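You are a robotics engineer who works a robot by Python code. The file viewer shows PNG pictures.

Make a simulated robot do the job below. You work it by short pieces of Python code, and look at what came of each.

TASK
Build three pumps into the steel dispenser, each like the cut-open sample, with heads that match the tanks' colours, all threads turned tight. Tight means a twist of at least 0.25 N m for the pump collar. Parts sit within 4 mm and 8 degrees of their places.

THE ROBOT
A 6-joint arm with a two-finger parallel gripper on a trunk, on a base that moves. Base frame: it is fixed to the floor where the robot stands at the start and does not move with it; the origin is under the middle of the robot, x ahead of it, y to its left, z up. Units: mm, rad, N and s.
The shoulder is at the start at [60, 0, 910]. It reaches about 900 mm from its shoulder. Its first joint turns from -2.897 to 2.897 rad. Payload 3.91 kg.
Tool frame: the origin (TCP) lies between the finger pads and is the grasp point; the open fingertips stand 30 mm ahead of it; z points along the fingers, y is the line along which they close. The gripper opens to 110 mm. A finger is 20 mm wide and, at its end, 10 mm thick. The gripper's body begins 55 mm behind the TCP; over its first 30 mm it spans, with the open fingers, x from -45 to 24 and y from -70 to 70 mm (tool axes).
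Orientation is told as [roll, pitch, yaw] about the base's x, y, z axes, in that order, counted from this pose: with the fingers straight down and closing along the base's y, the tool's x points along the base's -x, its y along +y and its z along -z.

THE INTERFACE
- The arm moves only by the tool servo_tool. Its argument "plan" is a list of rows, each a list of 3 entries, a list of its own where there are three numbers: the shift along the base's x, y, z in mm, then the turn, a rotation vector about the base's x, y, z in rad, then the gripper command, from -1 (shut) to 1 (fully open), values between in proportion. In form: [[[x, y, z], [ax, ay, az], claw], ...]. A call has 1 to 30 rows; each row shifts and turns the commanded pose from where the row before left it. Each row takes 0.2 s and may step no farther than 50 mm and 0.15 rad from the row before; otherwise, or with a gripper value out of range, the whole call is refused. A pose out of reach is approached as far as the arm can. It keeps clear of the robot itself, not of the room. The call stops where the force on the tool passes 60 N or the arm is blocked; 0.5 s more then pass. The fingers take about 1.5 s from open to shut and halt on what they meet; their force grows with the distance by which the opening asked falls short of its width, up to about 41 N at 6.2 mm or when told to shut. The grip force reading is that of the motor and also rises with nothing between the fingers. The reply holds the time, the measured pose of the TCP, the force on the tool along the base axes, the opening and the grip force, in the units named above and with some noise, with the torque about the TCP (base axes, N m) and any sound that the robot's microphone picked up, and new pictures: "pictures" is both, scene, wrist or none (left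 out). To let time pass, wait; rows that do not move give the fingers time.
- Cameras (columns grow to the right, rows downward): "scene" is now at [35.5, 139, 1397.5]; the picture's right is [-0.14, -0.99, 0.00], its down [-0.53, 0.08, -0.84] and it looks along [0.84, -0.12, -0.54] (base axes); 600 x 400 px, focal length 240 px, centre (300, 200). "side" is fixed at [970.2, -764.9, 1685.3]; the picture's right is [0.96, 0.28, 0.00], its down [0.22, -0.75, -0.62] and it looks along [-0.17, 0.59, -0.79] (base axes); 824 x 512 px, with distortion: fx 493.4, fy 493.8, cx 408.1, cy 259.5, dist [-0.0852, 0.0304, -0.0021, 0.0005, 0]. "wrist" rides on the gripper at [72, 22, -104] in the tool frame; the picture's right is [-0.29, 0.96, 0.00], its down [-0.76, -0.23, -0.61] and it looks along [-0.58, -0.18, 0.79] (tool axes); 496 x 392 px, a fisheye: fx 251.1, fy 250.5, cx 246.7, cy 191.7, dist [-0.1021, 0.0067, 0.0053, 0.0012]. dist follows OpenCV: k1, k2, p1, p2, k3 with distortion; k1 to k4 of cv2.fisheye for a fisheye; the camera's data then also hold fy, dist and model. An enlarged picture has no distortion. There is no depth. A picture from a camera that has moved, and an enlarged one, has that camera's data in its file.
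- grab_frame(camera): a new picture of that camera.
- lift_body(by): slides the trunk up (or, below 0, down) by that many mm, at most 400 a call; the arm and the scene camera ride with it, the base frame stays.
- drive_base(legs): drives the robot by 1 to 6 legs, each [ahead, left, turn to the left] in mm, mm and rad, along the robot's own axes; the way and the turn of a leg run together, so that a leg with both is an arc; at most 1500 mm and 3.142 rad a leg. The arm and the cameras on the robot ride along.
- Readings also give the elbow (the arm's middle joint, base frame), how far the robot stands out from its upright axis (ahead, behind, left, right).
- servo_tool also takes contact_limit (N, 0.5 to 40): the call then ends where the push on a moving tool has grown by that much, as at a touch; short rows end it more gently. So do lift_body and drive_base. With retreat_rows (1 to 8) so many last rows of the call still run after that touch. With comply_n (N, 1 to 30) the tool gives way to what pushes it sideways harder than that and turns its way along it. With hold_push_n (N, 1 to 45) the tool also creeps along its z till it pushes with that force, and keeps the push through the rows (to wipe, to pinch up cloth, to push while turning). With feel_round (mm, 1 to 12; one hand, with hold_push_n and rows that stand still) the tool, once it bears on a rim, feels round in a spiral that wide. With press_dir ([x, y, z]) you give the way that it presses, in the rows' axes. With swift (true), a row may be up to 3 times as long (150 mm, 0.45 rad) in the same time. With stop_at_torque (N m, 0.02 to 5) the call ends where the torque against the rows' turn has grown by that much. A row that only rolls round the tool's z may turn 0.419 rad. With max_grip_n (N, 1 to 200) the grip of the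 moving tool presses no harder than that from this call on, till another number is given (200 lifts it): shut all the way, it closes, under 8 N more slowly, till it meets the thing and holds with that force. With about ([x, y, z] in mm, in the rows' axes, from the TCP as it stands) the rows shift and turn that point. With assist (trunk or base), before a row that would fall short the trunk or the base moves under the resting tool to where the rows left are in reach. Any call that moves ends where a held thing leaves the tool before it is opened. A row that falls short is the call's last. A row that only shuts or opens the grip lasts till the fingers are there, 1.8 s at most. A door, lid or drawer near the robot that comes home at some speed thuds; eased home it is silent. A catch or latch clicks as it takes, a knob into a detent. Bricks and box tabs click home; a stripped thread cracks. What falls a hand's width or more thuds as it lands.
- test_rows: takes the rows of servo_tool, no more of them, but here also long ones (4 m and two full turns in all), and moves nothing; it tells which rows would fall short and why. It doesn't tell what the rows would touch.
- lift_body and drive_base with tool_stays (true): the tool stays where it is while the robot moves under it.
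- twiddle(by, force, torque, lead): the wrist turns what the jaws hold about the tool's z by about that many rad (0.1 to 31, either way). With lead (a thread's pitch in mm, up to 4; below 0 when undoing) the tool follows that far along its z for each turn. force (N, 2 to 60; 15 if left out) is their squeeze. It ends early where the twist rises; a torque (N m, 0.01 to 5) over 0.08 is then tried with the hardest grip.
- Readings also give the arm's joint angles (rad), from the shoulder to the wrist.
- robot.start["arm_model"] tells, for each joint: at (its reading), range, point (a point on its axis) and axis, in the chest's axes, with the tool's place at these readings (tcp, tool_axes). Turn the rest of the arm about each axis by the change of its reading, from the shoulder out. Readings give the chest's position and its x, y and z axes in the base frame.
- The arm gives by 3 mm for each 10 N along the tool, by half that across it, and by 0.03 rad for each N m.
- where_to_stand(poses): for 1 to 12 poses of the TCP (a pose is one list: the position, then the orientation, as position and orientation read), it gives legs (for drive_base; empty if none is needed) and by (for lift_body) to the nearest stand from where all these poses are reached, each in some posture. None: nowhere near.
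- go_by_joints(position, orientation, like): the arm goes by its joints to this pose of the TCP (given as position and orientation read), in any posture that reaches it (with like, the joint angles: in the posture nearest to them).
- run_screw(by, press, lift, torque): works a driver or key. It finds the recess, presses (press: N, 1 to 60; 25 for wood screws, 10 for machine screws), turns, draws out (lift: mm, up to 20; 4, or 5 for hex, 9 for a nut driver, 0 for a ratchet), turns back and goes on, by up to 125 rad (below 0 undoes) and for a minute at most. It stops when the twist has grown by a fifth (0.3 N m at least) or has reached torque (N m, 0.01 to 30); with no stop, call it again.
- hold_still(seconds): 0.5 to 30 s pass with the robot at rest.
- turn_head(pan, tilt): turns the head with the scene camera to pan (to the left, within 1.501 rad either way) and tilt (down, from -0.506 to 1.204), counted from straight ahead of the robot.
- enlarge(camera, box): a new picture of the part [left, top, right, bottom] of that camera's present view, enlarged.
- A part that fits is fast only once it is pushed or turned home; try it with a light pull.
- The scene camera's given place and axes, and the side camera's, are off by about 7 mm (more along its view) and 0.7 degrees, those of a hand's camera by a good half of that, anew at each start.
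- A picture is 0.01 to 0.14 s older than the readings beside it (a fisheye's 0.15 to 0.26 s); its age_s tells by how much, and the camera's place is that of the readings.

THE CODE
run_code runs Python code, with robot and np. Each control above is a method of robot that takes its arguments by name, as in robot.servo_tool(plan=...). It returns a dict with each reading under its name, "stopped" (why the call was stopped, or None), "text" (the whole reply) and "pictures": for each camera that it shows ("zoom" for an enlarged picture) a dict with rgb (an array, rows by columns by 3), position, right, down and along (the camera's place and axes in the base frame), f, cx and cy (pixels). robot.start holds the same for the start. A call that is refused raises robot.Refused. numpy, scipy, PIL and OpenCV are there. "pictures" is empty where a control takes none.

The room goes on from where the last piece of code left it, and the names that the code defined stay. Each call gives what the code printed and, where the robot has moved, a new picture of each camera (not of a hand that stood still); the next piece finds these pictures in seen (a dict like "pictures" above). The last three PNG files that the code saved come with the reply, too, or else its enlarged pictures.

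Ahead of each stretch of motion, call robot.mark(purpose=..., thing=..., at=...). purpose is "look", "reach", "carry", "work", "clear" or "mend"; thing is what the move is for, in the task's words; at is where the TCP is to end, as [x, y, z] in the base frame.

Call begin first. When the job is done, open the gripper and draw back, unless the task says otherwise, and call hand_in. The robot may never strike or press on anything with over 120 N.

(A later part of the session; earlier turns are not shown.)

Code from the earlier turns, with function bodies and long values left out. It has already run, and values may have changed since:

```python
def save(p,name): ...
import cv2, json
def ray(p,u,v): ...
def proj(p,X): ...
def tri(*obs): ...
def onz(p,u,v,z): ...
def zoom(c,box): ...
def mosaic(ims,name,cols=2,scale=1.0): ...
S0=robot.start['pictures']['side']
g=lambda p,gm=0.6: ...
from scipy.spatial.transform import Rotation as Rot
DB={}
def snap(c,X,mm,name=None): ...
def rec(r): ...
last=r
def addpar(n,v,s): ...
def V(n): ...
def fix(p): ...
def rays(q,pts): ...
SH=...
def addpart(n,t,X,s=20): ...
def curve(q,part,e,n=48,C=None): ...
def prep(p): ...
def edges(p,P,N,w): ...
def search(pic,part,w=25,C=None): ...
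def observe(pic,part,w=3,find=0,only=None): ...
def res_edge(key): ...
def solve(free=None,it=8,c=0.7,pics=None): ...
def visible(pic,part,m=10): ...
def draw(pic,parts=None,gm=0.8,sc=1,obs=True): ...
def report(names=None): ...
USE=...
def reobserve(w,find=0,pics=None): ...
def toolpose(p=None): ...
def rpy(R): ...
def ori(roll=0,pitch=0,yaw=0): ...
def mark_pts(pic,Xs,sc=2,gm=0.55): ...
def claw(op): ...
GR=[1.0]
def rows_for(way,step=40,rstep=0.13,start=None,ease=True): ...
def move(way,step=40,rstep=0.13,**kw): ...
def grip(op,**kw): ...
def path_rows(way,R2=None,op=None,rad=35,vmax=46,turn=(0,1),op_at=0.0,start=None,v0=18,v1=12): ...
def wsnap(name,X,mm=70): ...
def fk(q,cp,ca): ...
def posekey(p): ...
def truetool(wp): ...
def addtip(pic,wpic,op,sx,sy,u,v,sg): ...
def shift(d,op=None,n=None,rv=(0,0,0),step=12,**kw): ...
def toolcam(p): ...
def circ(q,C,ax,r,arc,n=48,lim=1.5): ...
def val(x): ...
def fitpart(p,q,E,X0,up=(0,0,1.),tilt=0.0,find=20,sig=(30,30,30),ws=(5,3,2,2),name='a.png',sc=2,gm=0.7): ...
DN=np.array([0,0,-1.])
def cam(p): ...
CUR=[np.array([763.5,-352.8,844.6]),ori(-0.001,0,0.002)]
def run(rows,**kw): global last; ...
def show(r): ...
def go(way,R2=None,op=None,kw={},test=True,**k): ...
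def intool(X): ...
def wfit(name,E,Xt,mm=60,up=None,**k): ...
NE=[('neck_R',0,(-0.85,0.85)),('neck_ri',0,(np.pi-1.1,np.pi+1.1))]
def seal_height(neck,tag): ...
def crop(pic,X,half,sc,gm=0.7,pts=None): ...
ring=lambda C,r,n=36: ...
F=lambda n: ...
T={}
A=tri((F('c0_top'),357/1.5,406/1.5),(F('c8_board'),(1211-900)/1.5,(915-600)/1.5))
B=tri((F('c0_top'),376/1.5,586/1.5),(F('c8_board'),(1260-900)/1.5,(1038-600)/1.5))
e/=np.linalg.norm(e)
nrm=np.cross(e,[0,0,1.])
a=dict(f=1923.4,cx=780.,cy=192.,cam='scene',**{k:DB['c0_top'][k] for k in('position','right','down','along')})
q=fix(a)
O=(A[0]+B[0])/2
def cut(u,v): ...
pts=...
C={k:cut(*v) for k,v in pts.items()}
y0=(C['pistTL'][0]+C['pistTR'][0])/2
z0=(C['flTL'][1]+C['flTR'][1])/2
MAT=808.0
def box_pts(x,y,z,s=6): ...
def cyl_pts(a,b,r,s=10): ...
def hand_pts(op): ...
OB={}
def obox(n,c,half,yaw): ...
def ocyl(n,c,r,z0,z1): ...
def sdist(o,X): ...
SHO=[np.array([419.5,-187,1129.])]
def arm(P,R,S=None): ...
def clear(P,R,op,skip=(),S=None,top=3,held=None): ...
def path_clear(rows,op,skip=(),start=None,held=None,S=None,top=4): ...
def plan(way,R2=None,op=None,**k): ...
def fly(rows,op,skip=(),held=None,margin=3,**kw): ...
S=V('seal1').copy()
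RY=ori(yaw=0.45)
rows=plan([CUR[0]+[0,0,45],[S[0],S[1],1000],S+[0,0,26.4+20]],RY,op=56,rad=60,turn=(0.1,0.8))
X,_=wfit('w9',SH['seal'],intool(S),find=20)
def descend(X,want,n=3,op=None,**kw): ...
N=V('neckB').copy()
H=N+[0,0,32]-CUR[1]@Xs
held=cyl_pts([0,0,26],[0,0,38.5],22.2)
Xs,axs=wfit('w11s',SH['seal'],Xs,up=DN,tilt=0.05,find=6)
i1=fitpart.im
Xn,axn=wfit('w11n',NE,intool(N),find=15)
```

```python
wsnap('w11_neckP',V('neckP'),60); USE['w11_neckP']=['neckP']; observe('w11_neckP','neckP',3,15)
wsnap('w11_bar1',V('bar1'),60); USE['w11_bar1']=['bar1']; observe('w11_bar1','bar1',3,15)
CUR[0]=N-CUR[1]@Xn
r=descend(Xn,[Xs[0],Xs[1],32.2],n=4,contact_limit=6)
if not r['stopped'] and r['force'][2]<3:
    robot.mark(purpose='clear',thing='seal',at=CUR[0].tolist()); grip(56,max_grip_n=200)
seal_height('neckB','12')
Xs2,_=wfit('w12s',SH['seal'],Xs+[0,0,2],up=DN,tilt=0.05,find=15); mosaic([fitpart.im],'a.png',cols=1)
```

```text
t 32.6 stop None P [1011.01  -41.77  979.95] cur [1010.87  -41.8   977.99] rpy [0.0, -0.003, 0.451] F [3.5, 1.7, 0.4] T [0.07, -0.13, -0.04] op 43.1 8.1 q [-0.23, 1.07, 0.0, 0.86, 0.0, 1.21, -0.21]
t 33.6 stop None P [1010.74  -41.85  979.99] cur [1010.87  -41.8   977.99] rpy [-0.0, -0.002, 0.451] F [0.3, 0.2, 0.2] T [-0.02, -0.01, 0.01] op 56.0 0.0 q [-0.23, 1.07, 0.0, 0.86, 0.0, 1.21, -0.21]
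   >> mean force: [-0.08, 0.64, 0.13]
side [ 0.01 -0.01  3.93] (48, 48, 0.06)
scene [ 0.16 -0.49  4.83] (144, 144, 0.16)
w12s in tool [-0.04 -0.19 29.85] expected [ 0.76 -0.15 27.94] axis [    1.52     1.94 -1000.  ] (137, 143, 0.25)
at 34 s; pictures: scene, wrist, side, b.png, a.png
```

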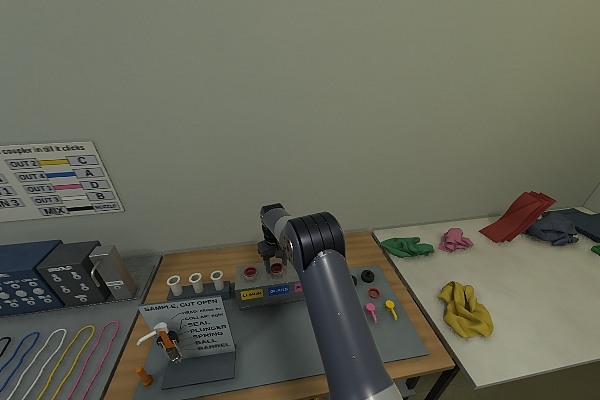

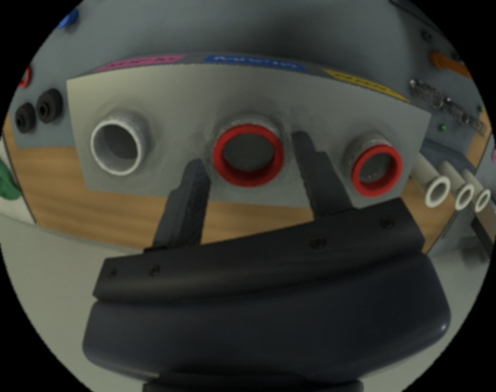

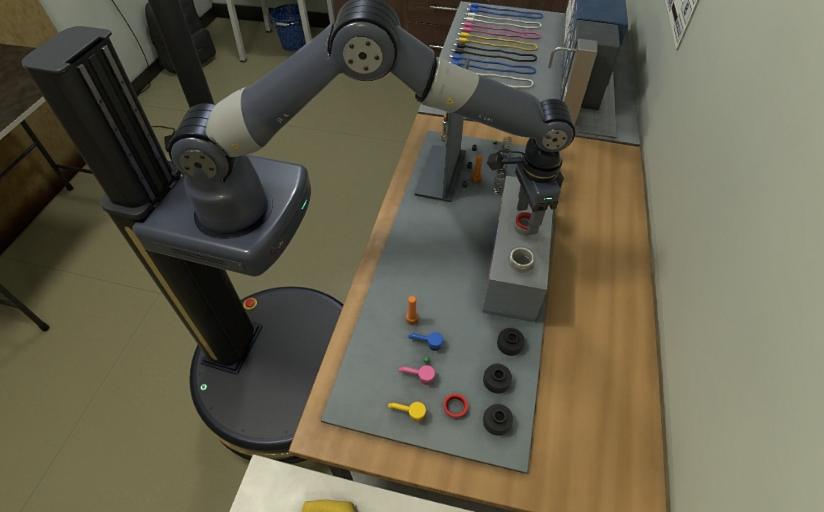

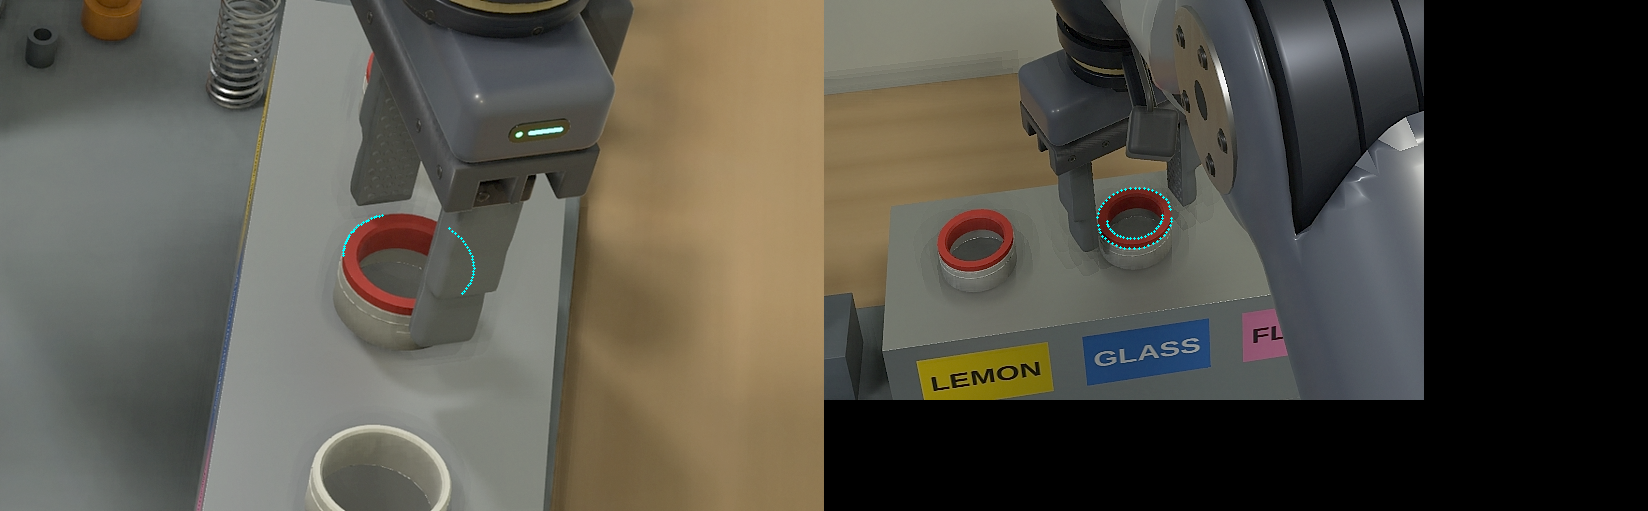

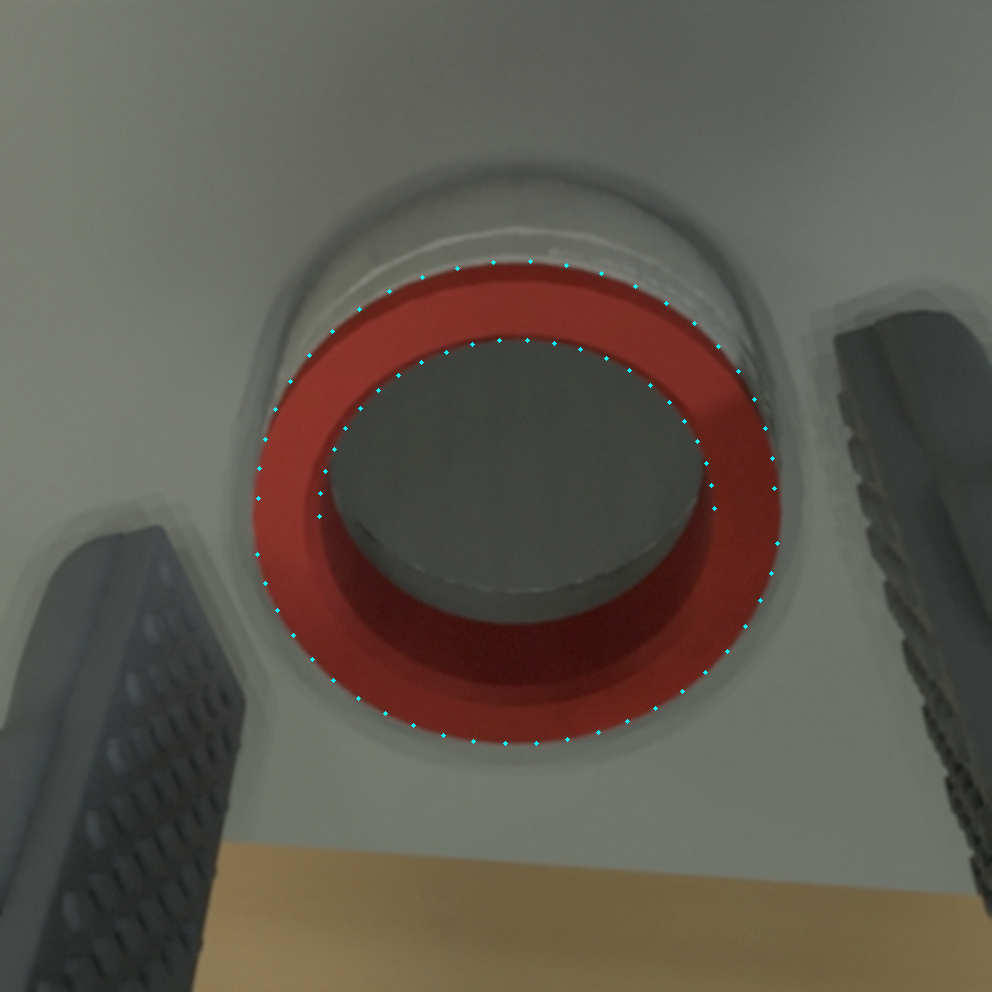

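```python
solve(it=5); reobserve(2,pics=[k for k in USE if k.startswith('w')]); solve(it=4)
report(['cam_wrist','tip','seal_R','seal_t','seal_ri','seal_c','neck_R','neck_ri','neckY','neckB','neckP','seal1','seal3','ballR','headB','headP','headY','bar1','bar2','bar3'])
p=DB['w12s']; Xs2,_=fitpart(p,toolcam(p),SH['seal'],Xs2,up=DN,find=4); print(Xs2)
CUR[0]=V('neckB')+[0,0,4.4]-CUR[1]@Xs2; print(CUR[0])
S=V('seal3').copy()
robot.mark(purpose='reach',thing='seal',at=(S+[0,0,26.2]).tolist())
fly(plan([CUR[0]+[0,0,40],[S[0],S[1],1010],S+[0,0,26.2+20]],rad=80),56,skip=['neckB'])
X,_=wfit('w13',SH['seal'],intool(S),find=20); i1=fitpart.im
USE['w13']=['seal3']; observe('w13','seal3',3,20)
for n in ['headY','headP','ballR']:
    wsnap('w13_'+n,V(n),60); USE['w13_'+n]=[n]; observe('w13_'+n,n,3,15)
assert fitpart.q[0]>100 and np.linalg.norm(X-intool(S))<4
CUR[0]=S-CUR[1]@X
descend(X,[0,0,26.2]); grip(0,max_grip_n=12)
Xs,axs=wfit('w14',SH['seal'],[0,0,26.2],up=DN,tilt=0.05,find=10); OB.pop('seal3')
mosaic([i1,fitpart.im],'a.png')
```

```text
cam_wrist [-1.36 -1.71 -1.99 -3.75 -1.37  3.92] +- [0.26 0.32 0.51 1.59 1.5  1.16]
tip [ 9.52  0.56 30.05] +- [0.08 0.18 0.3 ]
seal_R [22.19] +- [0.04]
seal_t [-3.99] +- [0.11]
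seal_ri [16.76] +- [0.04]
seal_c [-1.33] +- [0.1]
neck_R [22.07] +- [0.05]
neck_ri [19.76] +- [0.05]
neckY [1005.76   52.76  946.23] +- [0.56 0.54 0.65]
neckB [1010.7   -41.9   946.19] +- [0.5  0.48 0.63]
neckP [1015.64 -136.63  946.2 ] +- [0.48 0.45 0.61]
seal1 [ 901.03 -241.61  820.5 ] +- [0.46 0.43 0.64]
seal3 [ 955.74 -412.02  820.49] +- [0.54 0.51 0.68]
ballR [ 880.33 -334.93  814.8 ] +- [0.49 0.46 0.65]
headB [ 887.26 -295.69  834.39] +- [0.48 0.44 0.64]
headP [ 889.62 -370.62  834.43] +- [0.51 0.47 0.65]
headY [ 892.09 -445.34  834.32] +- [0.55 0.52 0.68]
bar1 [1026.68  178.11  923.61] +- [0.67 0.65 0.73]
bar2 [1024.31  252.96  923.59] +- [0.74 0.73 0.77]
bar3 [1021.89  327.79  923.57] +- [0.81 0.81 0.82]
[ 0.07 -0.16 29.65]
[1010.69  -41.72  980.24]
clearance [(16.0, 'finger', 'seal3', 13), (26.5, 'finger', 'headP', 13), (32.3, 'finger', 'disp', 0), (33.3, 'finger', 'col3', 13)]
t 37.4 stop None P [ 957.31 -413.44  867.6 ] cur [ 955.74 -412.02  866.69] rpy [0.002, -0.002, 0.45] F [0.9, -0.2, -0.7] T [0.0, 0.0, 0.02] op 56.0 0.1 q [0.41, 1.19, 0.0, 1.0, 0.0, 0.95, -0.85]
w13 in tool [-0.16  1.85 47.8 ] expected [-0.  -0.  46.2] axis [   -0.    -0. -1000.] (136, 142, 0.2)
t 38.4 stop None P [ 957.04 -413.11  844.91] cur [ 955.74 -412.02  846.69] rpy [0.001, -0.002, 0.449] F [-0.7, 1.1, -0.2] T [0.01, 0.0, 0.02] op 56.0 0.2 q [0.4, 1.23, 0.0, 0.99, 0.0, 0.92, -0.85]
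t 39.5 stop None P [ 957.14 -412.25  844.55] cur [ 955.74 -412.02  846.69] rpy [0.004, 0.001, 0.451] F [-0.1, 0.4, 1.8] T [0.0, 0.04, 0.03] op 43.4 8.5 q [0.4, 1.23, 0.0, 0.99, 0.0, 0.92, -0.84]
   >> mean force: [-0.17, 0.02, 0.33]
w14 in tool [ 0.48 -0.11 25.55] expected [ 0.   0.  26.2] axis [   9.4     1.84 -999.95] (134, 138, 0.22)
at 40 s; pictures: scene, wrist, side, a.png
```

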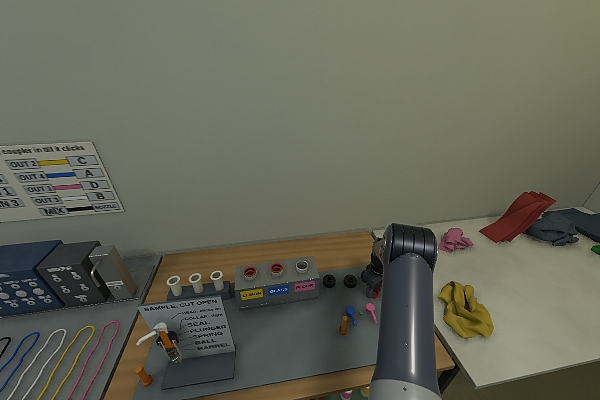

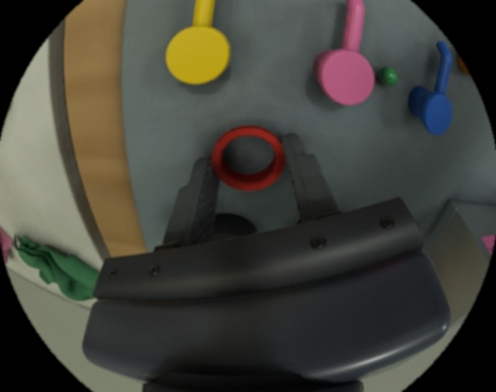

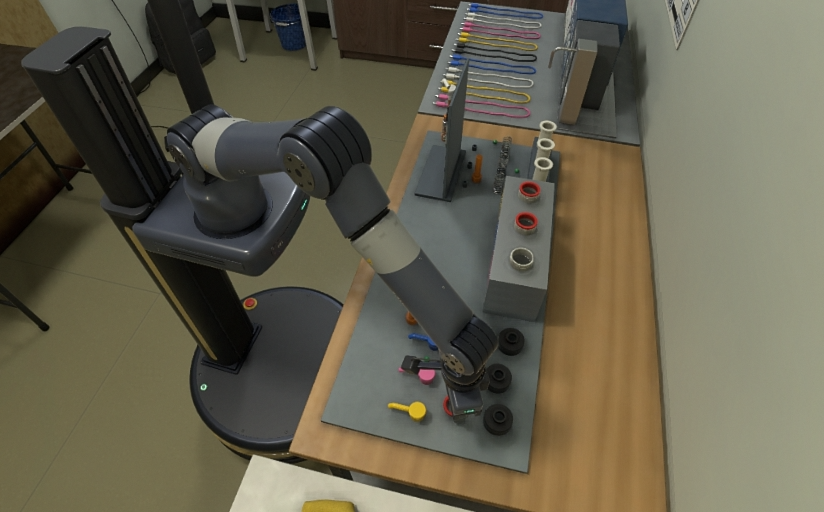

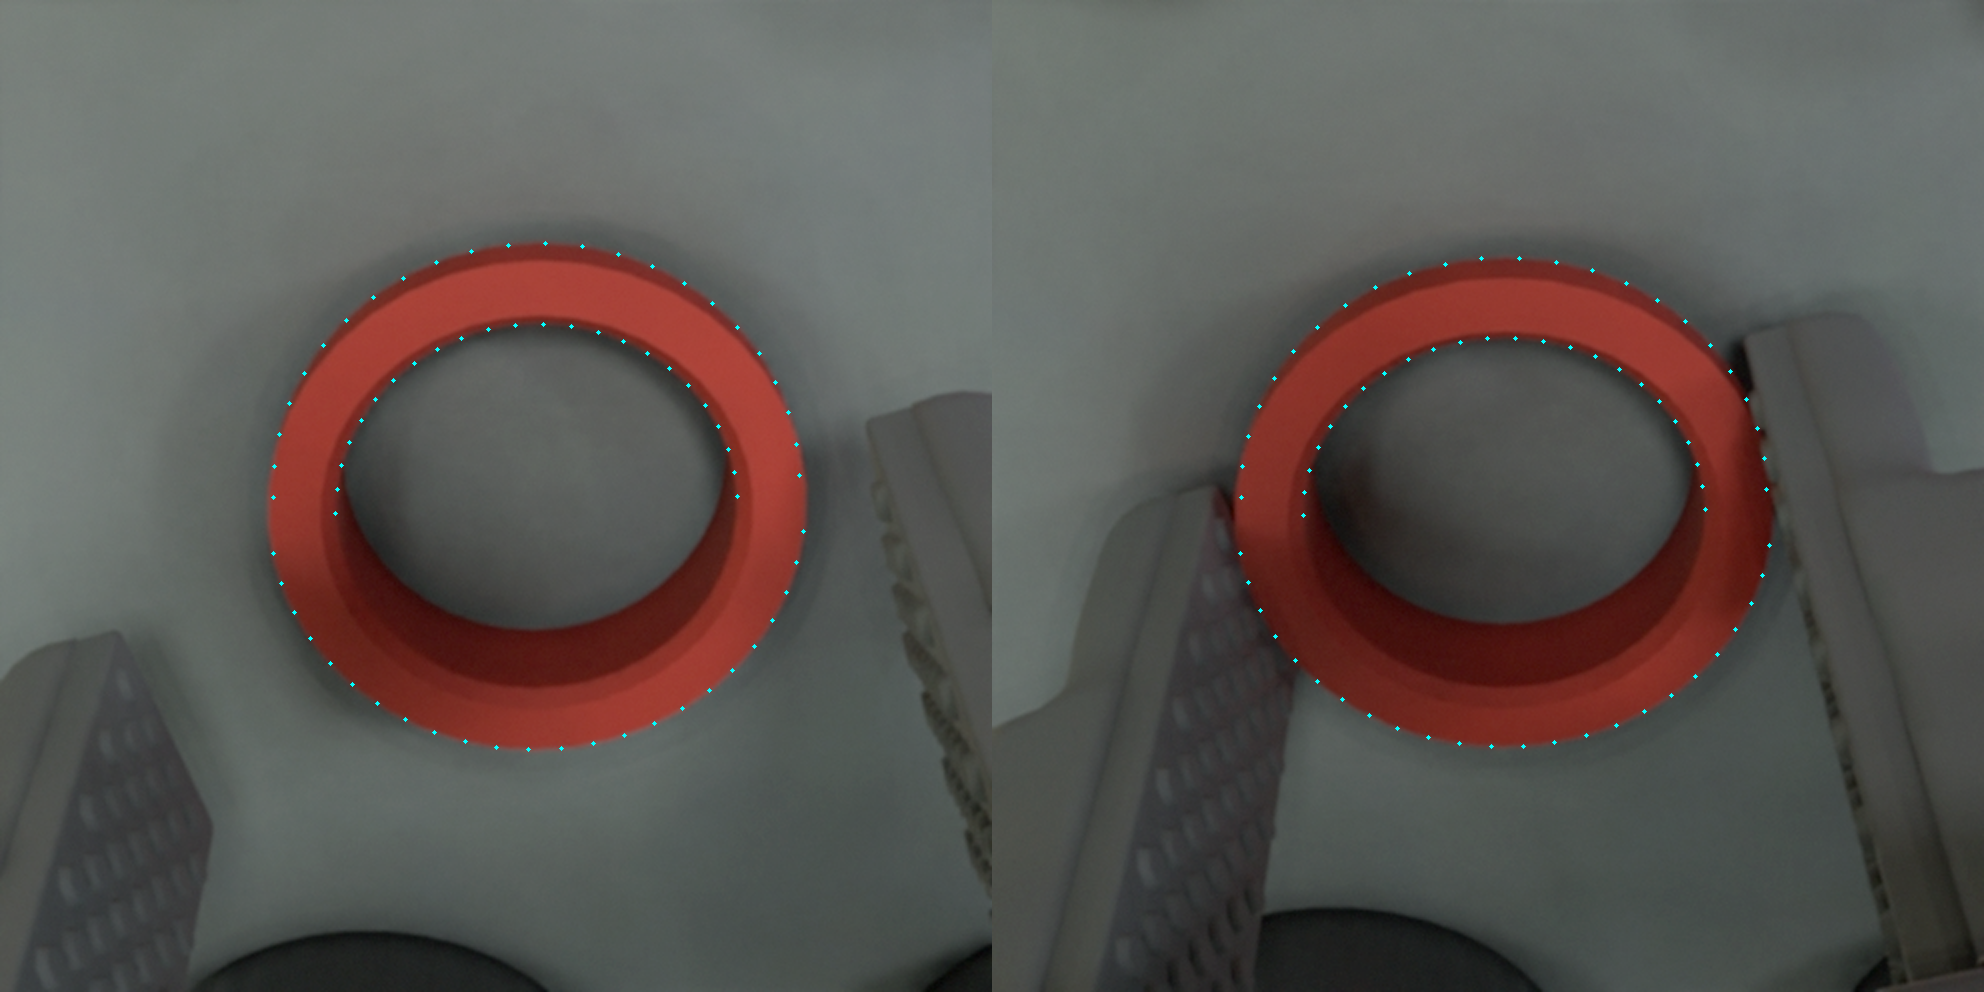

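```python
CUR[0]=S-CUR[1]@Xs
N=V('neckP').copy(); H=N+[0,0,32]-CUR[1]@Xs
robot.mark(purpose='carry',thing='seal',at=(H-[0,0,26]).tolist())
fly(plan([CUR[0]+[0,0,160],H+[0,0,30],H],rad=80),43,held=held)
Xs,axs=wfit('w15s',SH['seal'],Xs,up=DN,tilt=0.05,find=6); i1=fitpart.im
Xb,_=wfit('w15b',SH['seal'],intool(V('neckB')+[0,0,4.4]),find=15); print('hand from seal B',V('neckB')+[0,0,4.4]-CUR[1]@Xb)
Xn,axn=wfit('w15n',NE,intool(N),find=15)
Xn,axn=wfit('w15n',NE,np.r_[Xn[:2],Xb[2]+4.4],find=8,sig=(30,30,0.02)); mosaic([i1,fitpart.im],'a.png')
```

```text
clearance [(14.9, 'held', 'neckP', 11), (22.0, 'finger', 'neckP', 11), (28.5, 'finger', 'headP', 0), (31.2, 'held', 'col3', 0)]
t 43.0 stop None P [1016.36 -136.32 1002.39] cur [1016.02 -136.33 1003.74] rpy [0.004, 0.002, 0.45] F [0.4, 0.0, -0.4] T [0.0, 0.01, -0.03] op 43.4 8.6 q [-0.08, 1.01, 0.0, 0.9, 0.0, 1.23, -0.37]
w15s in tool [ 0.54 -0.13 25.55] expected [ 0.48 -0.11 25.55] axis [   7.47    5.31 -999.96] (133, 138, 0.17)
w15b in tool [-36.68  85.9   52.39] expected [-36.28  87.35  53.15] axis [    0.    -0. -1000.] (137, 144, 0.18)
hand from seal B [1015.03 -135.19 1002.98]
w15n in tool [ 0.88 -1.23 54.58] expected [ 0.48 -0.11 57.55] axis [   -0.     0. -1000.] (96, 96, 0.22)
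w15n in tool [-0.18 -1.16 56.78] expected [ 0.88 -1.23 56.79] axis [    0.     0. -1000.] (68, 86, 0.38)
at 43 s; pictures: scene, wrist, side, a.png
```

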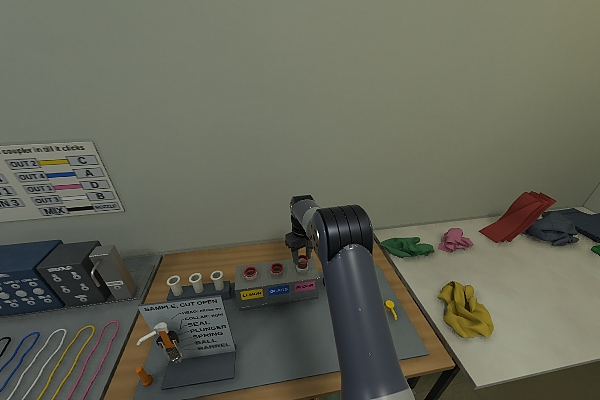

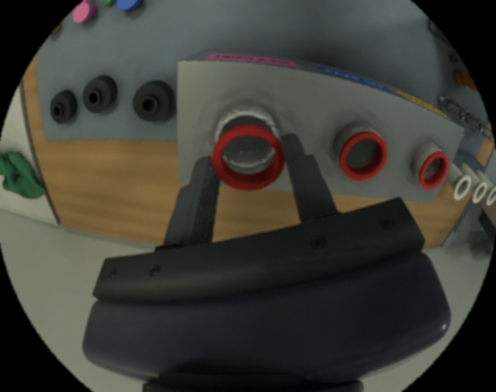

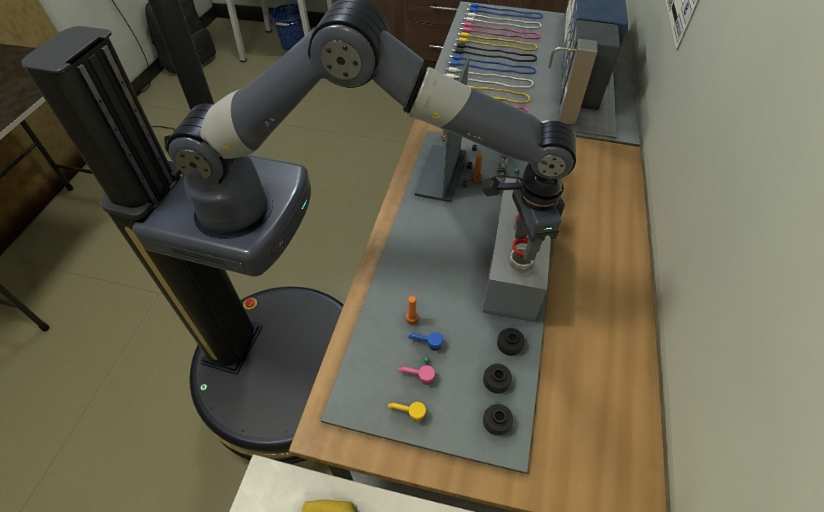

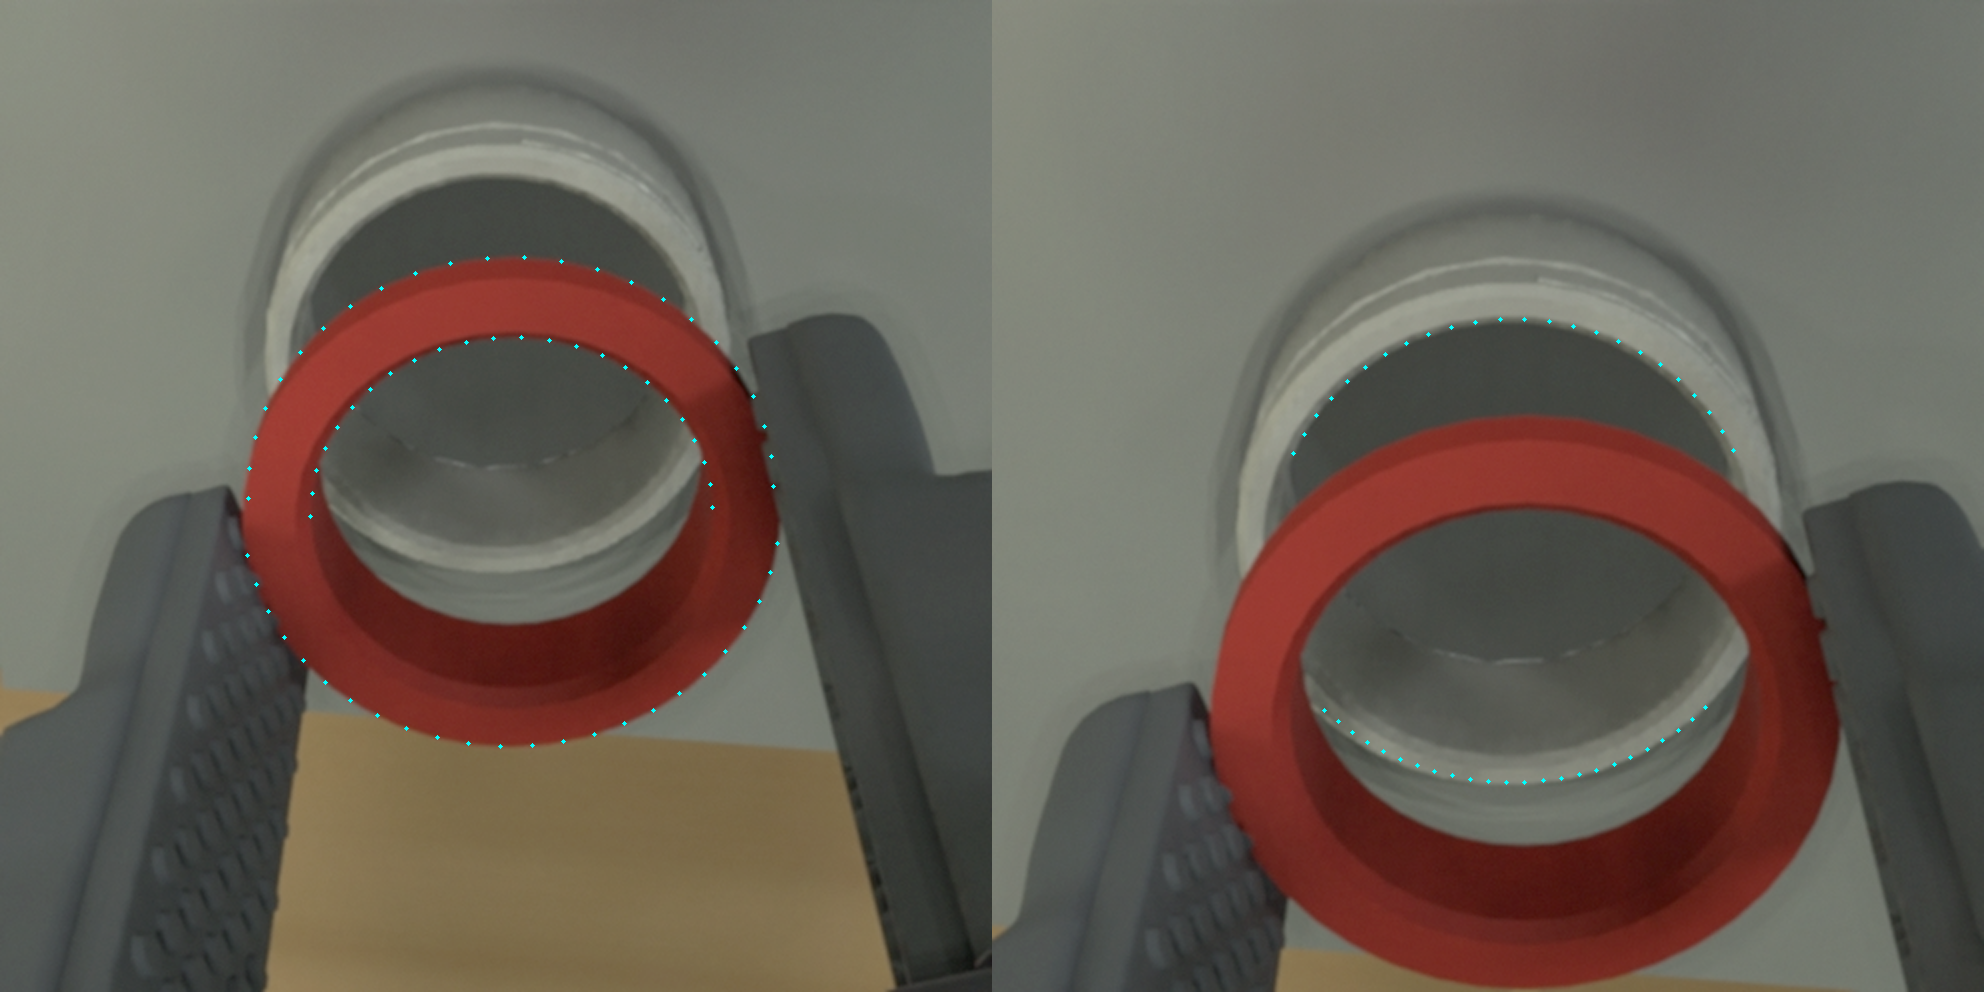

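```python
for n in ['col1','col2','col3']:
    wsnap('w15_'+n,V(n),70); USE['w15_'+n]=[n]; observe('w15_'+n,n,3,15)
Xn=np.array([-0.1,-1.3,56.8]); CUR[0]=N-CUR[1]@Xn
r=descend(Xn,[Xs[0],Xs[1],32.2],n=4,contact_limit=6)
if not r['stopped'] and r['force'][2]<3:
    robot.mark(purpose='clear',thing='seal',at=CUR[0].tolist()); grip(56,max_grip_n=200)
seal_height('neckP','16')
Xs2,_=wfit('w16s',SH['seal'],Xs+[0,0,2],up=DN,tilt=0.05,find=15); mosaic([fitpart.im],'a.png',cols=1)
```

```text
t 44.4 stop None P [1017.72 -137.13  977.14] cur [1016.07 -136.28  978.4 ] rpy [0.002, 0.003, 0.45] F [-0.9, 0.4, -0.2] T [0.02, 0.01, -0.01] op 43.4 9.0 q [-0.08, 1.04, 0.0, 0.91, 0.0, 1.19, -0.37]
t 45.0 stop None P [1016.22 -136.53  977.8 ] cur [1016.07 -136.28  978.4 ] rpy [0.003, 0.002, 0.449] F [0.0, 0.7, 0.5] T [0.0, 0.02, 0.0] op 56.1 0.1 q [-0.08, 1.05, 0.0, 0.91, 0.0, 1.19, -0.37]
   >> mean force: [-0.09, 0.47, 0.13]
side [ 0.14 -0.01  4.27] (47, 50, 0.08)
scene [ 0.13 -0.33  4.93] (125, 132, 0.18)
w16s in tool [ 0.06  0.61 27.49] expected [ 0.54 -0.13 27.55] axis [   8.35    5.83 -999.95] (137, 142, 0.3)
at 45 s; pictures: scene, wrist, side, b.png, a.png
```

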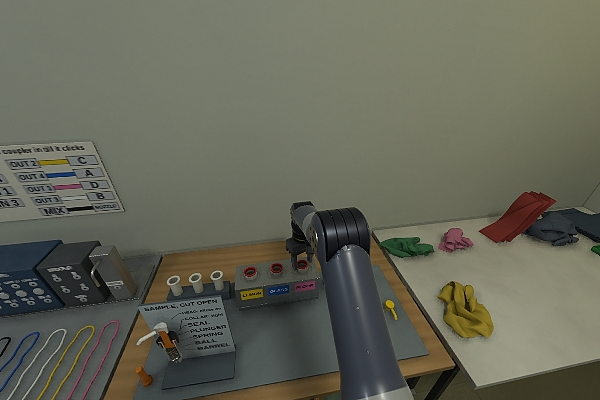

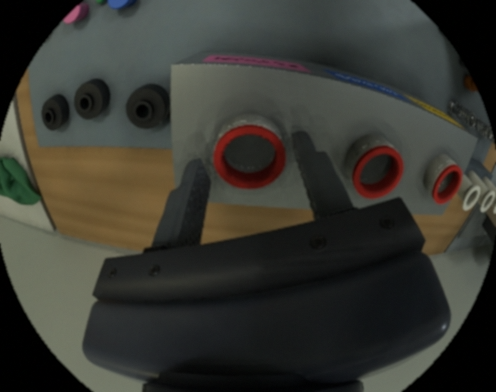

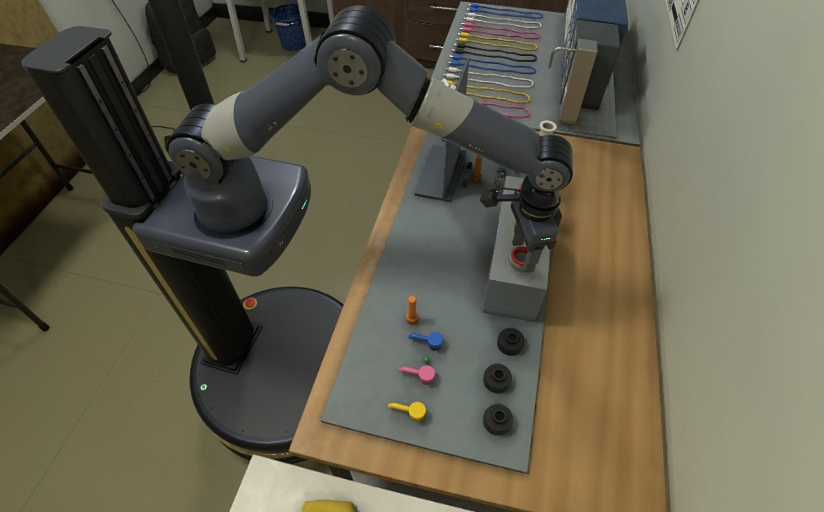

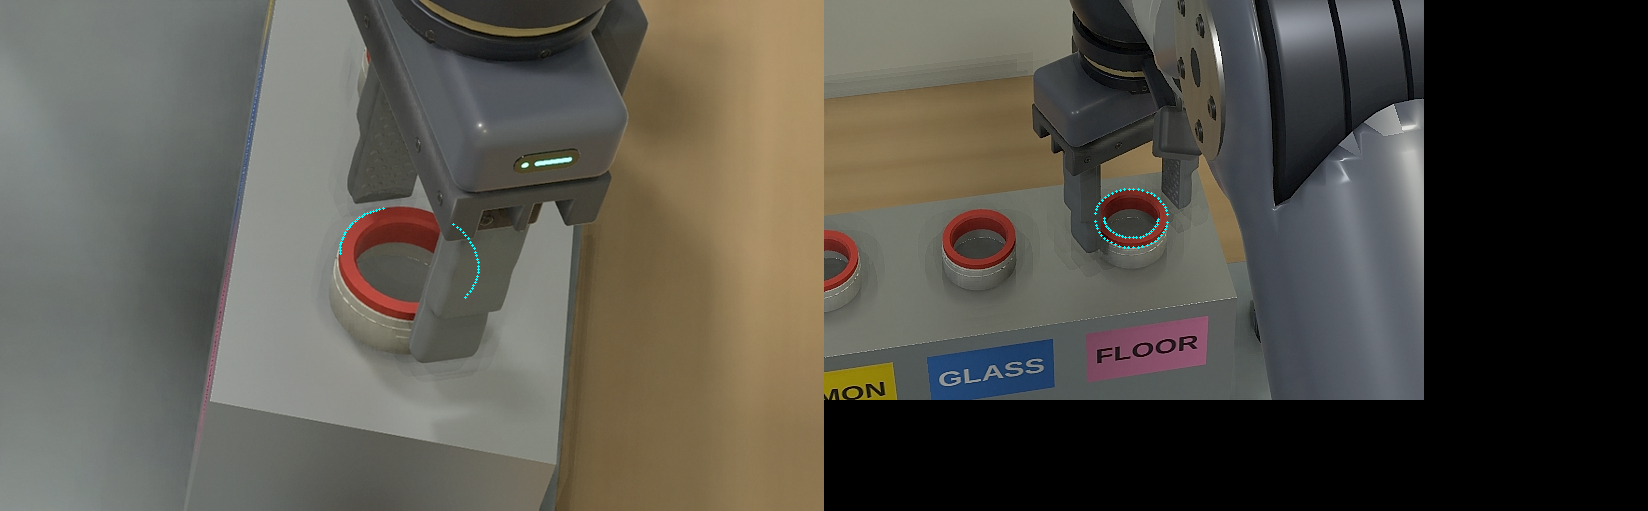

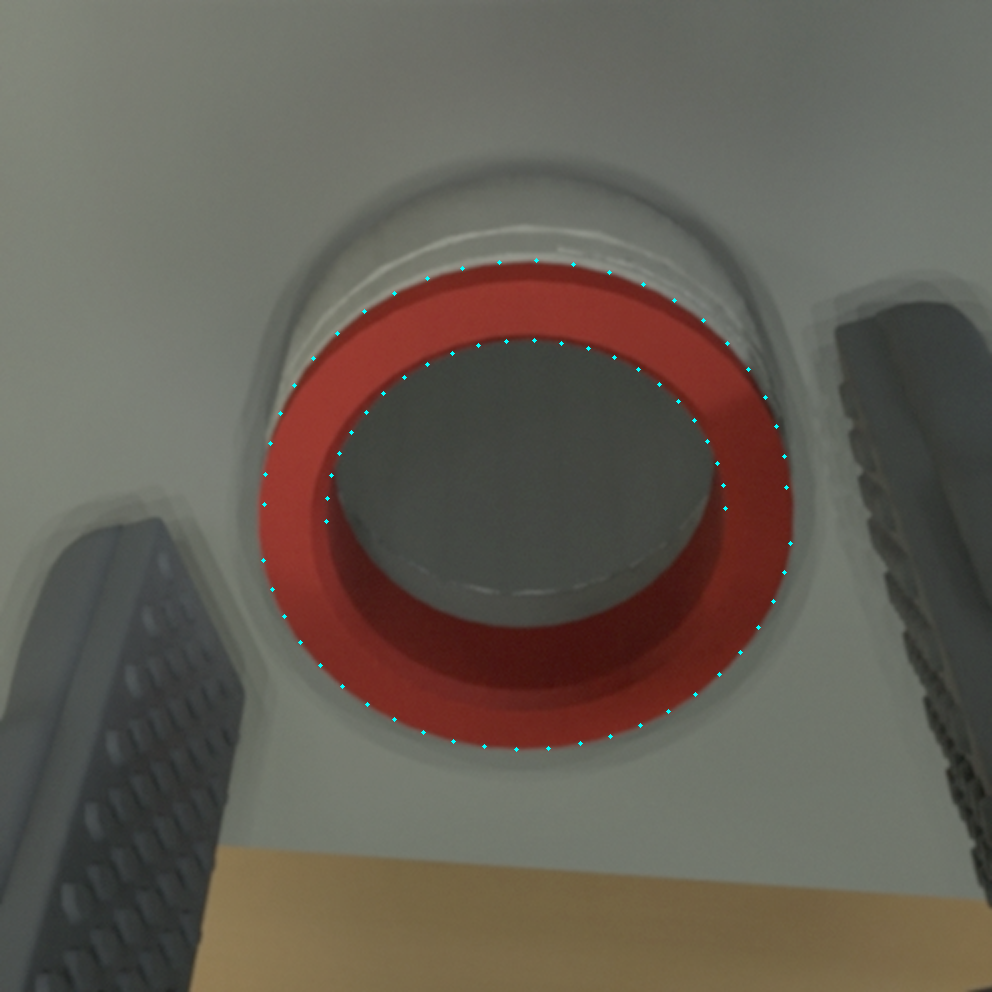

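```python
solve(it=4); report(['col1','col2','col3','col_R','col_Rb','col_h'])
CUR[0]=V('neckP')+[0,0,4.4]-CUR[1]@Xs2
for u,v in [(290,451),(418,114)]: print('table corner',onz(fix(dict(S0,cam='side')),u,v,803))
for ys in (60,110):
    S_=np.array([419.5,ys,1129.]); print('ys',ys)
    for n,X,op,tz in [('spr1',V('spr1'),36,20),('spr2',V('spr2'),36,20),('spr3',V('spr3'),36,20),('ballM',V('ballM'),24,27),('ballL',V('ballL'),24,27),('plM',V('plM'),28,15),('plL',V('plL'),28,15)]:
        out=[]
        for yaw in np.arange(-3,3.01,0.5):
            R=ori(yaw=yaw); c=clear(X-R@[0,0,tz],R,op,skip=[n,n+'b'],S=S_,top=1)[0]; out.append('%.1f:%d%s'%(yaw,c[0],c[1][0]+'-'+c[2][:4]))
        print(n,' '.join(out))
```

```text
col1 [1032.54 -251.94  829.24] +- [0.45 0.39 0.63]
col2 [1021.01 -337.55  829.21] +- [0.46 0.41 0.63]
col3 [1036.58 -417.07  829.07] +- [0.53 0.46 0.67]
col_R [25.42] +- [0.07]
col_Rb [26.5] +- [0.06]
col_h [-20.45] +- [0.15]
table corner [ 692.5 -572.1  803. ]
table corner [646.17 446.55 803.  ]
ys 60
spr1 -3.0:20b-disp -2.5:16b-disp -2.0:18b-bar1 -1.5:22b-bar1 -1.0:19b-bar1 -0.5:26b-disp 0.0:18b-disp 0.5:9c-boar 1.0:20b-bar1 1.5:22b-bar1 2.0:18b-bar1 2.5:25c-neck 3.0:16b-disp
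spr2 -3.0:30f-spr1 -2.5:31f-spr1 -2.0:18b-bar2 -1.5:22b-bar2 -1.0:20b-bar2 -0.5:30f-spr1 0.0:19c-boar 0.5:8c-boar 1.0:20b-bar2 1.5:22b-bar2 2.0:18b-bar2 2.5:31f-ball 3.0:29f-spr1
spr3 -3.0:31f-spr2 -2.5:32f-spr2 -2.0:19b-bar3 -1.5:22b-bar3 -1.0:20b-bar3 -0.5:31f-spr2 0.0:32f-spr2 0.5:16c-boar 1.0:20b-bar3 1.5:22b-bar3 2.0:19b-bar3 2.5:33b-bar3 3.0:31f-spr2
ballM -3.0:8b-bar2 -2.5:-6b-bar2 -2.0:-18b-bar2 -1.5:-20b-bar2 -1.0:-9b-bar2 -0.5:-12b-bar2 0.0:-12b-bar2 0.5:-10b-bar2 1.0:-19b-bar2 1.5:-19b-bar2 2.0:-14b-bar2 2.5:3f-spr2 3.0:4b-bar3
ballL -3.0:4f-boar -2.5:4f-boar -2.0:4f-boar -1.5:4f-boar -1.0:4f-boar -0.5:4f-boar 0.0:4f-boar 0.5:4f-boar 1.0:0c-boar 1.5:4f-boar 2.0:4f-boar 2.5:4f-boar 3.0:4f-boar
plM -3.0:12b-boar -2.5:9b-boar -2.0:0b-boar -1.5:4b-boar -1.0:1b-boar -0.5:-16c-samp 0.0:-20c-samp 0.5:-3c-boar 1.0:-3c-boar 1.5:3b-boar 2.0:0b-boar 2.5:7b-boar 3.0:11b-boar
plL -3.0:-8b-spou -2.5:-8b-spou -2.0:-8b-spou -1.5:-8b-spou -1.0:-8b-spou -0.5:-8b-spou 0.0:-8b-spou 0.5:-8b-spou 1.0:-6w-spou 1.5:-6w-spou 2.0:-23c-samp 2.5:-16c-samp 3.0:-8b-spou
ys 110
spr1 -3.0:20b-disp -2.5:16b-disp -2.0:18b-bar1 -1.5:22b-bar1 -1.0:19b-bar1 -0.5:26b-disp 0.0:18b-disp 0.5:9c-boar 1.0:20b-bar1 1.5:22b-bar1 2.0:18b-bar1 2.5:25c-neck 3.0:16b-disp
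spr2 -3.0:30f-spr1 -2.5:31f-spr1 -2.0:18b-bar2 -1.5:22b-bar2 -1.0:20b-bar2 -0.5:30f-spr1 0.0:19c-boar 0.5:8c-boar 1.0:20b-bar2 1.5:22b-bar2 2.0:18b-bar2 2.5:31f-ball 3.0:29f-spr1
spr3 -3.0:31f-spr2 -2.5:32f-spr2 -2.0:19b-bar3 -1.5:22b-bar3 -1.0:20b-bar3 -0.5:31f-spr2 0.0:32f-spr2 0.5:16c-boar 1.0:20b-bar3 1.5:22b-bar3 2.0:19b-bar3 2.5:33b-bar3 3.0:31f-spr2
ballM -3.0:8b-bar2 -2.5:-6b-bar2 -2.0:-18b-bar2 -1.5:-20b-bar2 -1.0:-9b-bar2 -0.5:-12b-bar2 0.0:-12b-bar2 0.5:-10b-bar2 1.0:-19b-bar2 1.5:-19b-bar2 2.0:-14b-bar2 2.5:3f-spr2 3.0:4b-bar3
ballL -3.0:8f-spr3 -2.5:8f-spr3 -2.0:6f-spr3 -1.5:11f-boar -1.0:11f-boar -0.5:11f-boar 0.0:10f-spr3 0.5:7f-spr3 1.0:0c-boar 1.5:10f-spr3 2.0:11f-boar 2.5:11f-boar 3.0:11f-boar
plM -3.0:12b-boar -2.5:9b-boar -2.0:0b-boar -1.5:4b-boar -1.0:1b-boar -0.5:-16c-samp 0.0:-20c-samp 0.5:-3c-boar 1.0:-3c-boar 1.5:3b-boar 2.0:0b-boar 2.5:7b-boar 3.0:11b-boar
plL -3.0:-8b-spou -2.5:-8b-spou -2.0:-8b-spou -1.5:-8b-spou -1.0:-8b-spou -0.5:-8b-spou 0.0:-8b-spou 0.5:-8b-spou 1.0:-6w-spou 1.5:-6w-spou 2.0:-23c-samp 2.5:-16c-samp 3.0:-8b-spou
at 45 s; pictures: none, as the robot has not moved
```

```python
P,R=CUR; W,E,L=arm(P,R); print(E,last['elbow'],W,L)
p=snap('side',(W*3+E)/4-[0,0,70],420,'s17'); q=fix(p); im=cv2.resize(g(p,.6),None,fx=2,fy=2,interpolation=cv2.INTER_CUBIC)
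H={k:P+v@R.T for k,v in hand_pts(56).items()}; H['fore']=cyl_pts(W,E,45); lat=np.cross(W-SHO[0],[0,0,1.]); lat/=np.linalg.norm(lat); H['joint']=cyl_pts(W-45*lat,W+45*lat,40)
for k,X in list(H.items())+[('cb',P+box_pts((58,100),(2,48),(-135,-92))@R.T)]:
    cv2.polylines(im,[cv2.convexHull((proj(q,X)*2).astype(np.int32))],True,(0,255,255),1)
mosaic([im],'a.png',cols=1)
def tilt(yaw,lean): return ori(yaw=yaw)@Rot.from_rotvec([0,lean,0]).as_matrix()   # lean>0: the wrist moves to the side opposite the camera
S_=np.array([419.5,115,1129.]); gone=['bar1','bar2','bar3']
for n,op,tz,extra in [('ballM',24,27,[]),('ballM',24,27,['spr2']),('ballL',24,27,['spr3']),('plM',28,15,['spr1','spr2','spr3']),('plL',28,15,[])]:
    print(n,extra)
    for lean in (-0.45,-0.3,-0.15,0,0.15,0.3,0.45):
        if n.startswith('ball') and abs(lean)>0.2: continue
        out=[]
        for yaw in np.arange(-2.8,1.7,0.4):
            R=tilt(yaw,lean); c=clear(V(n)-R@[0,0,tz],R,op,skip=[n,n+'b']+gone+extra,S=S_,top=1)[0]; out.append('%.1f:%d%s'%(yaw,c[0],c[1][:2]+'-'+c[2][:3]))
        print('  ',lean,' '.join(out))
```

```text
[ 717.78 -162.12 1338.25] [718.1, -160.9, 1334.4] [1016.21 -137.23 1183.05] 601.2217717328137
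ballM []
   -0.15 -2.8:4fi-rac -2.4:-1fi-rac -2.0:-2fi-rac -1.6:0fi-spr -1.2:0fi-rac -0.8:-3fi-spr -0.4:2fi-spr -0.0:9fi-spr 0.4:10fi-spr 0.8:3fi-rac 1.2:-3fi-spr 1.6:0fi-spr
   0 -2.8:10fi-rac -2.4:3fi-rac -2.0:0fi-rac -1.6:0fi-spr -1.2:0fi-rac -0.8:0fi-spr -0.4:7fi-rac -0.0:16fi-spr 0.4:9fi-rac 0.8:2fi-rac 1.2:0fi-rac 1.6:1fi-spr
   0.15 -2.8:11fi-spr -2.4:4fi-rac -2.0:-3fi-spr -1.6:0fi-spr -1.2:-2fi-rac -0.8:-2fi-rac -0.4:1fi-rac -0.0:10fi-rac 0.4:2fi-rac 0.8:-2fi-rac 1.2:-2fi-rac 1.6:0fi-spr
ballM ['spr2']
   -0.15 -2.8:4fi-rac -2.4:-1fi-rac -2.0:-2fi-rac -1.6:1fi-rac -1.2:0fi-rac -0.8:3fi-rac -0.4:9fi-rac -0.0:17fi-rac 0.4:11fi-rac 0.8:3fi-rac 1.2:0fi-rac 1.6:2fi-rac
   0 -2.8:10fi-rac -2.4:3fi-rac -2.0:0fi-rac -1.6:1fi-rac -1.2:0fi-rac -0.8:1fi-rac -0.4:7fi-rac -0.0:17fi-rac 0.4:9fi-rac 0.8:2fi-rac 1.2:0fi-rac 1.6:2fi-rac
   0.15 -2.8:12fi-rac -2.4:4fi-rac -2.0:0fi-rac -1.6:1fi-rac -1.2:-2fi-rac -0.8:-2fi-rac -0.4:1fi-rac -0.0:10fi-rac 0.4:2fi-rac 0.8:-2fi-rac 1.2:-2fi-rac 1.6:2fi-rac
ballL ['spr3']
   -0.15 -2.8:23fo-boa -2.4:26fo-boa -2.0:28fo-boa -1.6:28fo-boa -1.2:26fo-boa -0.8:20fo-boa -0.4:11fo-boa -0.0:3fo-boa 0.4:0fo-boa 0.8:-3ca-boa 1.2:-3ca-boa 1.6:2fo-boa
   0 -2.8:11fo-boa -2.4:11fo-boa -2.0:11fo-boa -1.6:11fo-boa -1.2:11fo-boa -0.8:11fo-boa -0.4:11fo-boa -0.0:11fo-boa 0.4:11fo-boa 0.8:4ca-boa 1.2:3ca-boa 1.6:11fo-boa
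   0.15 -2.8:0fo-boa -2.4:-1fo-boa -2.0:-2fo-boa -1.6:2fo-boa -1.2:9fo-boa -0.8:14fo-boa -0.4:18fo-boa -0.0:21fo-boa 0.4:24fo-boa 0.8:22ca-boa 1.2:11ca-boa 1.6:28fo-boa
plM ['spr1', 'spr2', 'spr3']
   -0.45 -2.8:37fi-boa -2.4:30bo-boa -2.0:14bo-boa -1.6:6bo-boa -1.2:-10bo-sam -0.8:-15wr-sam -0.4:-26ca-sam -0.0:-20ca-sam 0.4:-3bo-boa 0.8:-3bo-boa 1.2:-3bo-boa 1.6:5bo-boa
   -0.3 -2.8:35bo-boa -2.4:22bo-boa -2.0:10bo-boa -1.6:5bo-boa -1.2:-3bo-boa -0.8:-3bo-boa -0.4:-24ca-sam -0.0:-20ca-sam 0.4:-3bo-boa 0.8:-3bo-boa 1.2:-3bo-boa 1.6:5bo-boa
   -0.15 -2.8:22bo-boa -2.4:14bo-boa -2.0:5bo-boa -1.6:4bo-boa -1.2:-3bo-boa -0.8:-3bo-boa -0.4:-24ca-sam -0.0:-20ca-sam 0.4:-3wr-boa 0.8:-3ca-boa 1.2:-3bo-boa 1.6:5bo-boa
   0 -2.8:9bo-boa -2.4:6bo-boa -2.0:0bo-boa -1.6:4bo-boa -1.2:0bo-boa -0.8:-2ca-boa -0.4:-16ca-sam -0.0:-20ca-sam 0.4:-3ca-boa 0.8:-3ca-boa 1.2:-3ca-boa 1.6:5bo-boa
   0.15 -2.8:-3bo-boa -2.4:-3bo-boa -2.0:-3bo-boa -1.6:3bo-boa -1.2:4bo-boa -0.8:5ca-boa -0.4:-3ca-boa -0.0:-12ca-sam 0.4:-3ca-boa 0.8:-3ca-boa 1.2:-3ca-boa 1.6:5bo-boa
   0.3 -2.8:-3bo-boa -2.4:-3bo-boa -2.0:-3bo-boa -1.6:2bo-boa -1.2:8bo-boa -0.8:18ca-boa -0.4:3ca-boa -0.0:-3ca-boa 0.4:-3ca-boa 0.8:-3ca-boa 1.2:-3ca-boa 1.6:5bo-boa
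   0.45 -2.8:-3bo-boa -2.4:-3wr-boa -2.0:-3bo-boa -1.6:1fo-boa -1.2:11bo-boa -0.8:26bo-boa -0.4:21ca-boa -0.0:17ca-boa 0.4:2ca-boa 0.8:-2ca-boa 1.2:0ca-boa 1.6:4bo-boa
plL []
   -0.45 -2.8:1bo-boa -2.4:9bo-boa -2.0:28bo-boa -1.6:35fi-boa -1.2:33bo-spo -0.8:26bo-spo -0.4:18bo-spo -0.0:13bo-spo 0.4:0bo-spo 0.8:-7wr-spo 1.2:-24bo-sam 1.6:-23wr-sam
   -0.3 -2.8:1bo-boa -2.4:8bo-boa -2.0:16bo-spo -1.6:23bo-spo -1.2:18bo-spo -0.8:12bo-spo -0.4:11bo-spo -0.0:3bo-spo 0.4:-9bo-spo 0.8:-11wr-spo 1.2:-13bo-sam 1.6:-16wr-sam
   -0.15 -2.8:-8bo-spo -2.4:0bo-spo -2.0:0bo-spo -1.6:6bo-spo -1.2:1bo-spo -0.8:0bo-spo -0.4:0bo-spo -0.0:-10bo-spo 0.4:-8bo-spo 0.8:-9wr-spo 1.2:-11wr-spo 1.6:-10wr-spo
   0 -2.8:-8bo-spo -2.4:-8bo-spo -2.0:-8bo-spo -1.6:-8bo-spo -1.2:-8bo-spo -0.8:-7bo-spo -0.4:-8bo-spo -0.0:-8bo-spo 0.4:-8bo-spo 0.8:-7bo-spo 1.2:-6wr-spo 1.6:-9ca-spo
   0.15 -2.8:-8bo-spo -2.4:-9wr-spo -2.0:-11wr-spo -1.6:-10wr-spo -1.2:-10wr-spo -0.8:-10wr-spo -0.4:-8wr-spo -0.0:-9bo-spo 0.4:-5bo-spo 0.8:5bo-spo 1.2:6ca-spo 1.6:-9ca-spo
   0.3 -2.8:-9bo-spo -2.4:-9wr-spo -2.0:-16bo-sam -1.6:-21bo-sam -1.2:-19bo-sam -0.8:-10bo-sam -0.4:-8bo-sam -0.0:-5bo-spo 0.4:3bo-boa 0.8:9bo-boa 1.2:6ca-spo 1.6:-8ca-spo
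   0.45 -2.8:-7ca-spo -2.4:-7wr-spo -2.0:-26bo-sam -1.6:-25bo-sam -1.2:-24bo-sam -0.8:-24bo-sam -0.4:-8bo-sam -0.0:-3bo-boa 0.4:3bo-boa 0.8:11bo-boa 1.2:6ca-spo 1.6:-6ca-spo
at 45 s; pictures: a.png
```

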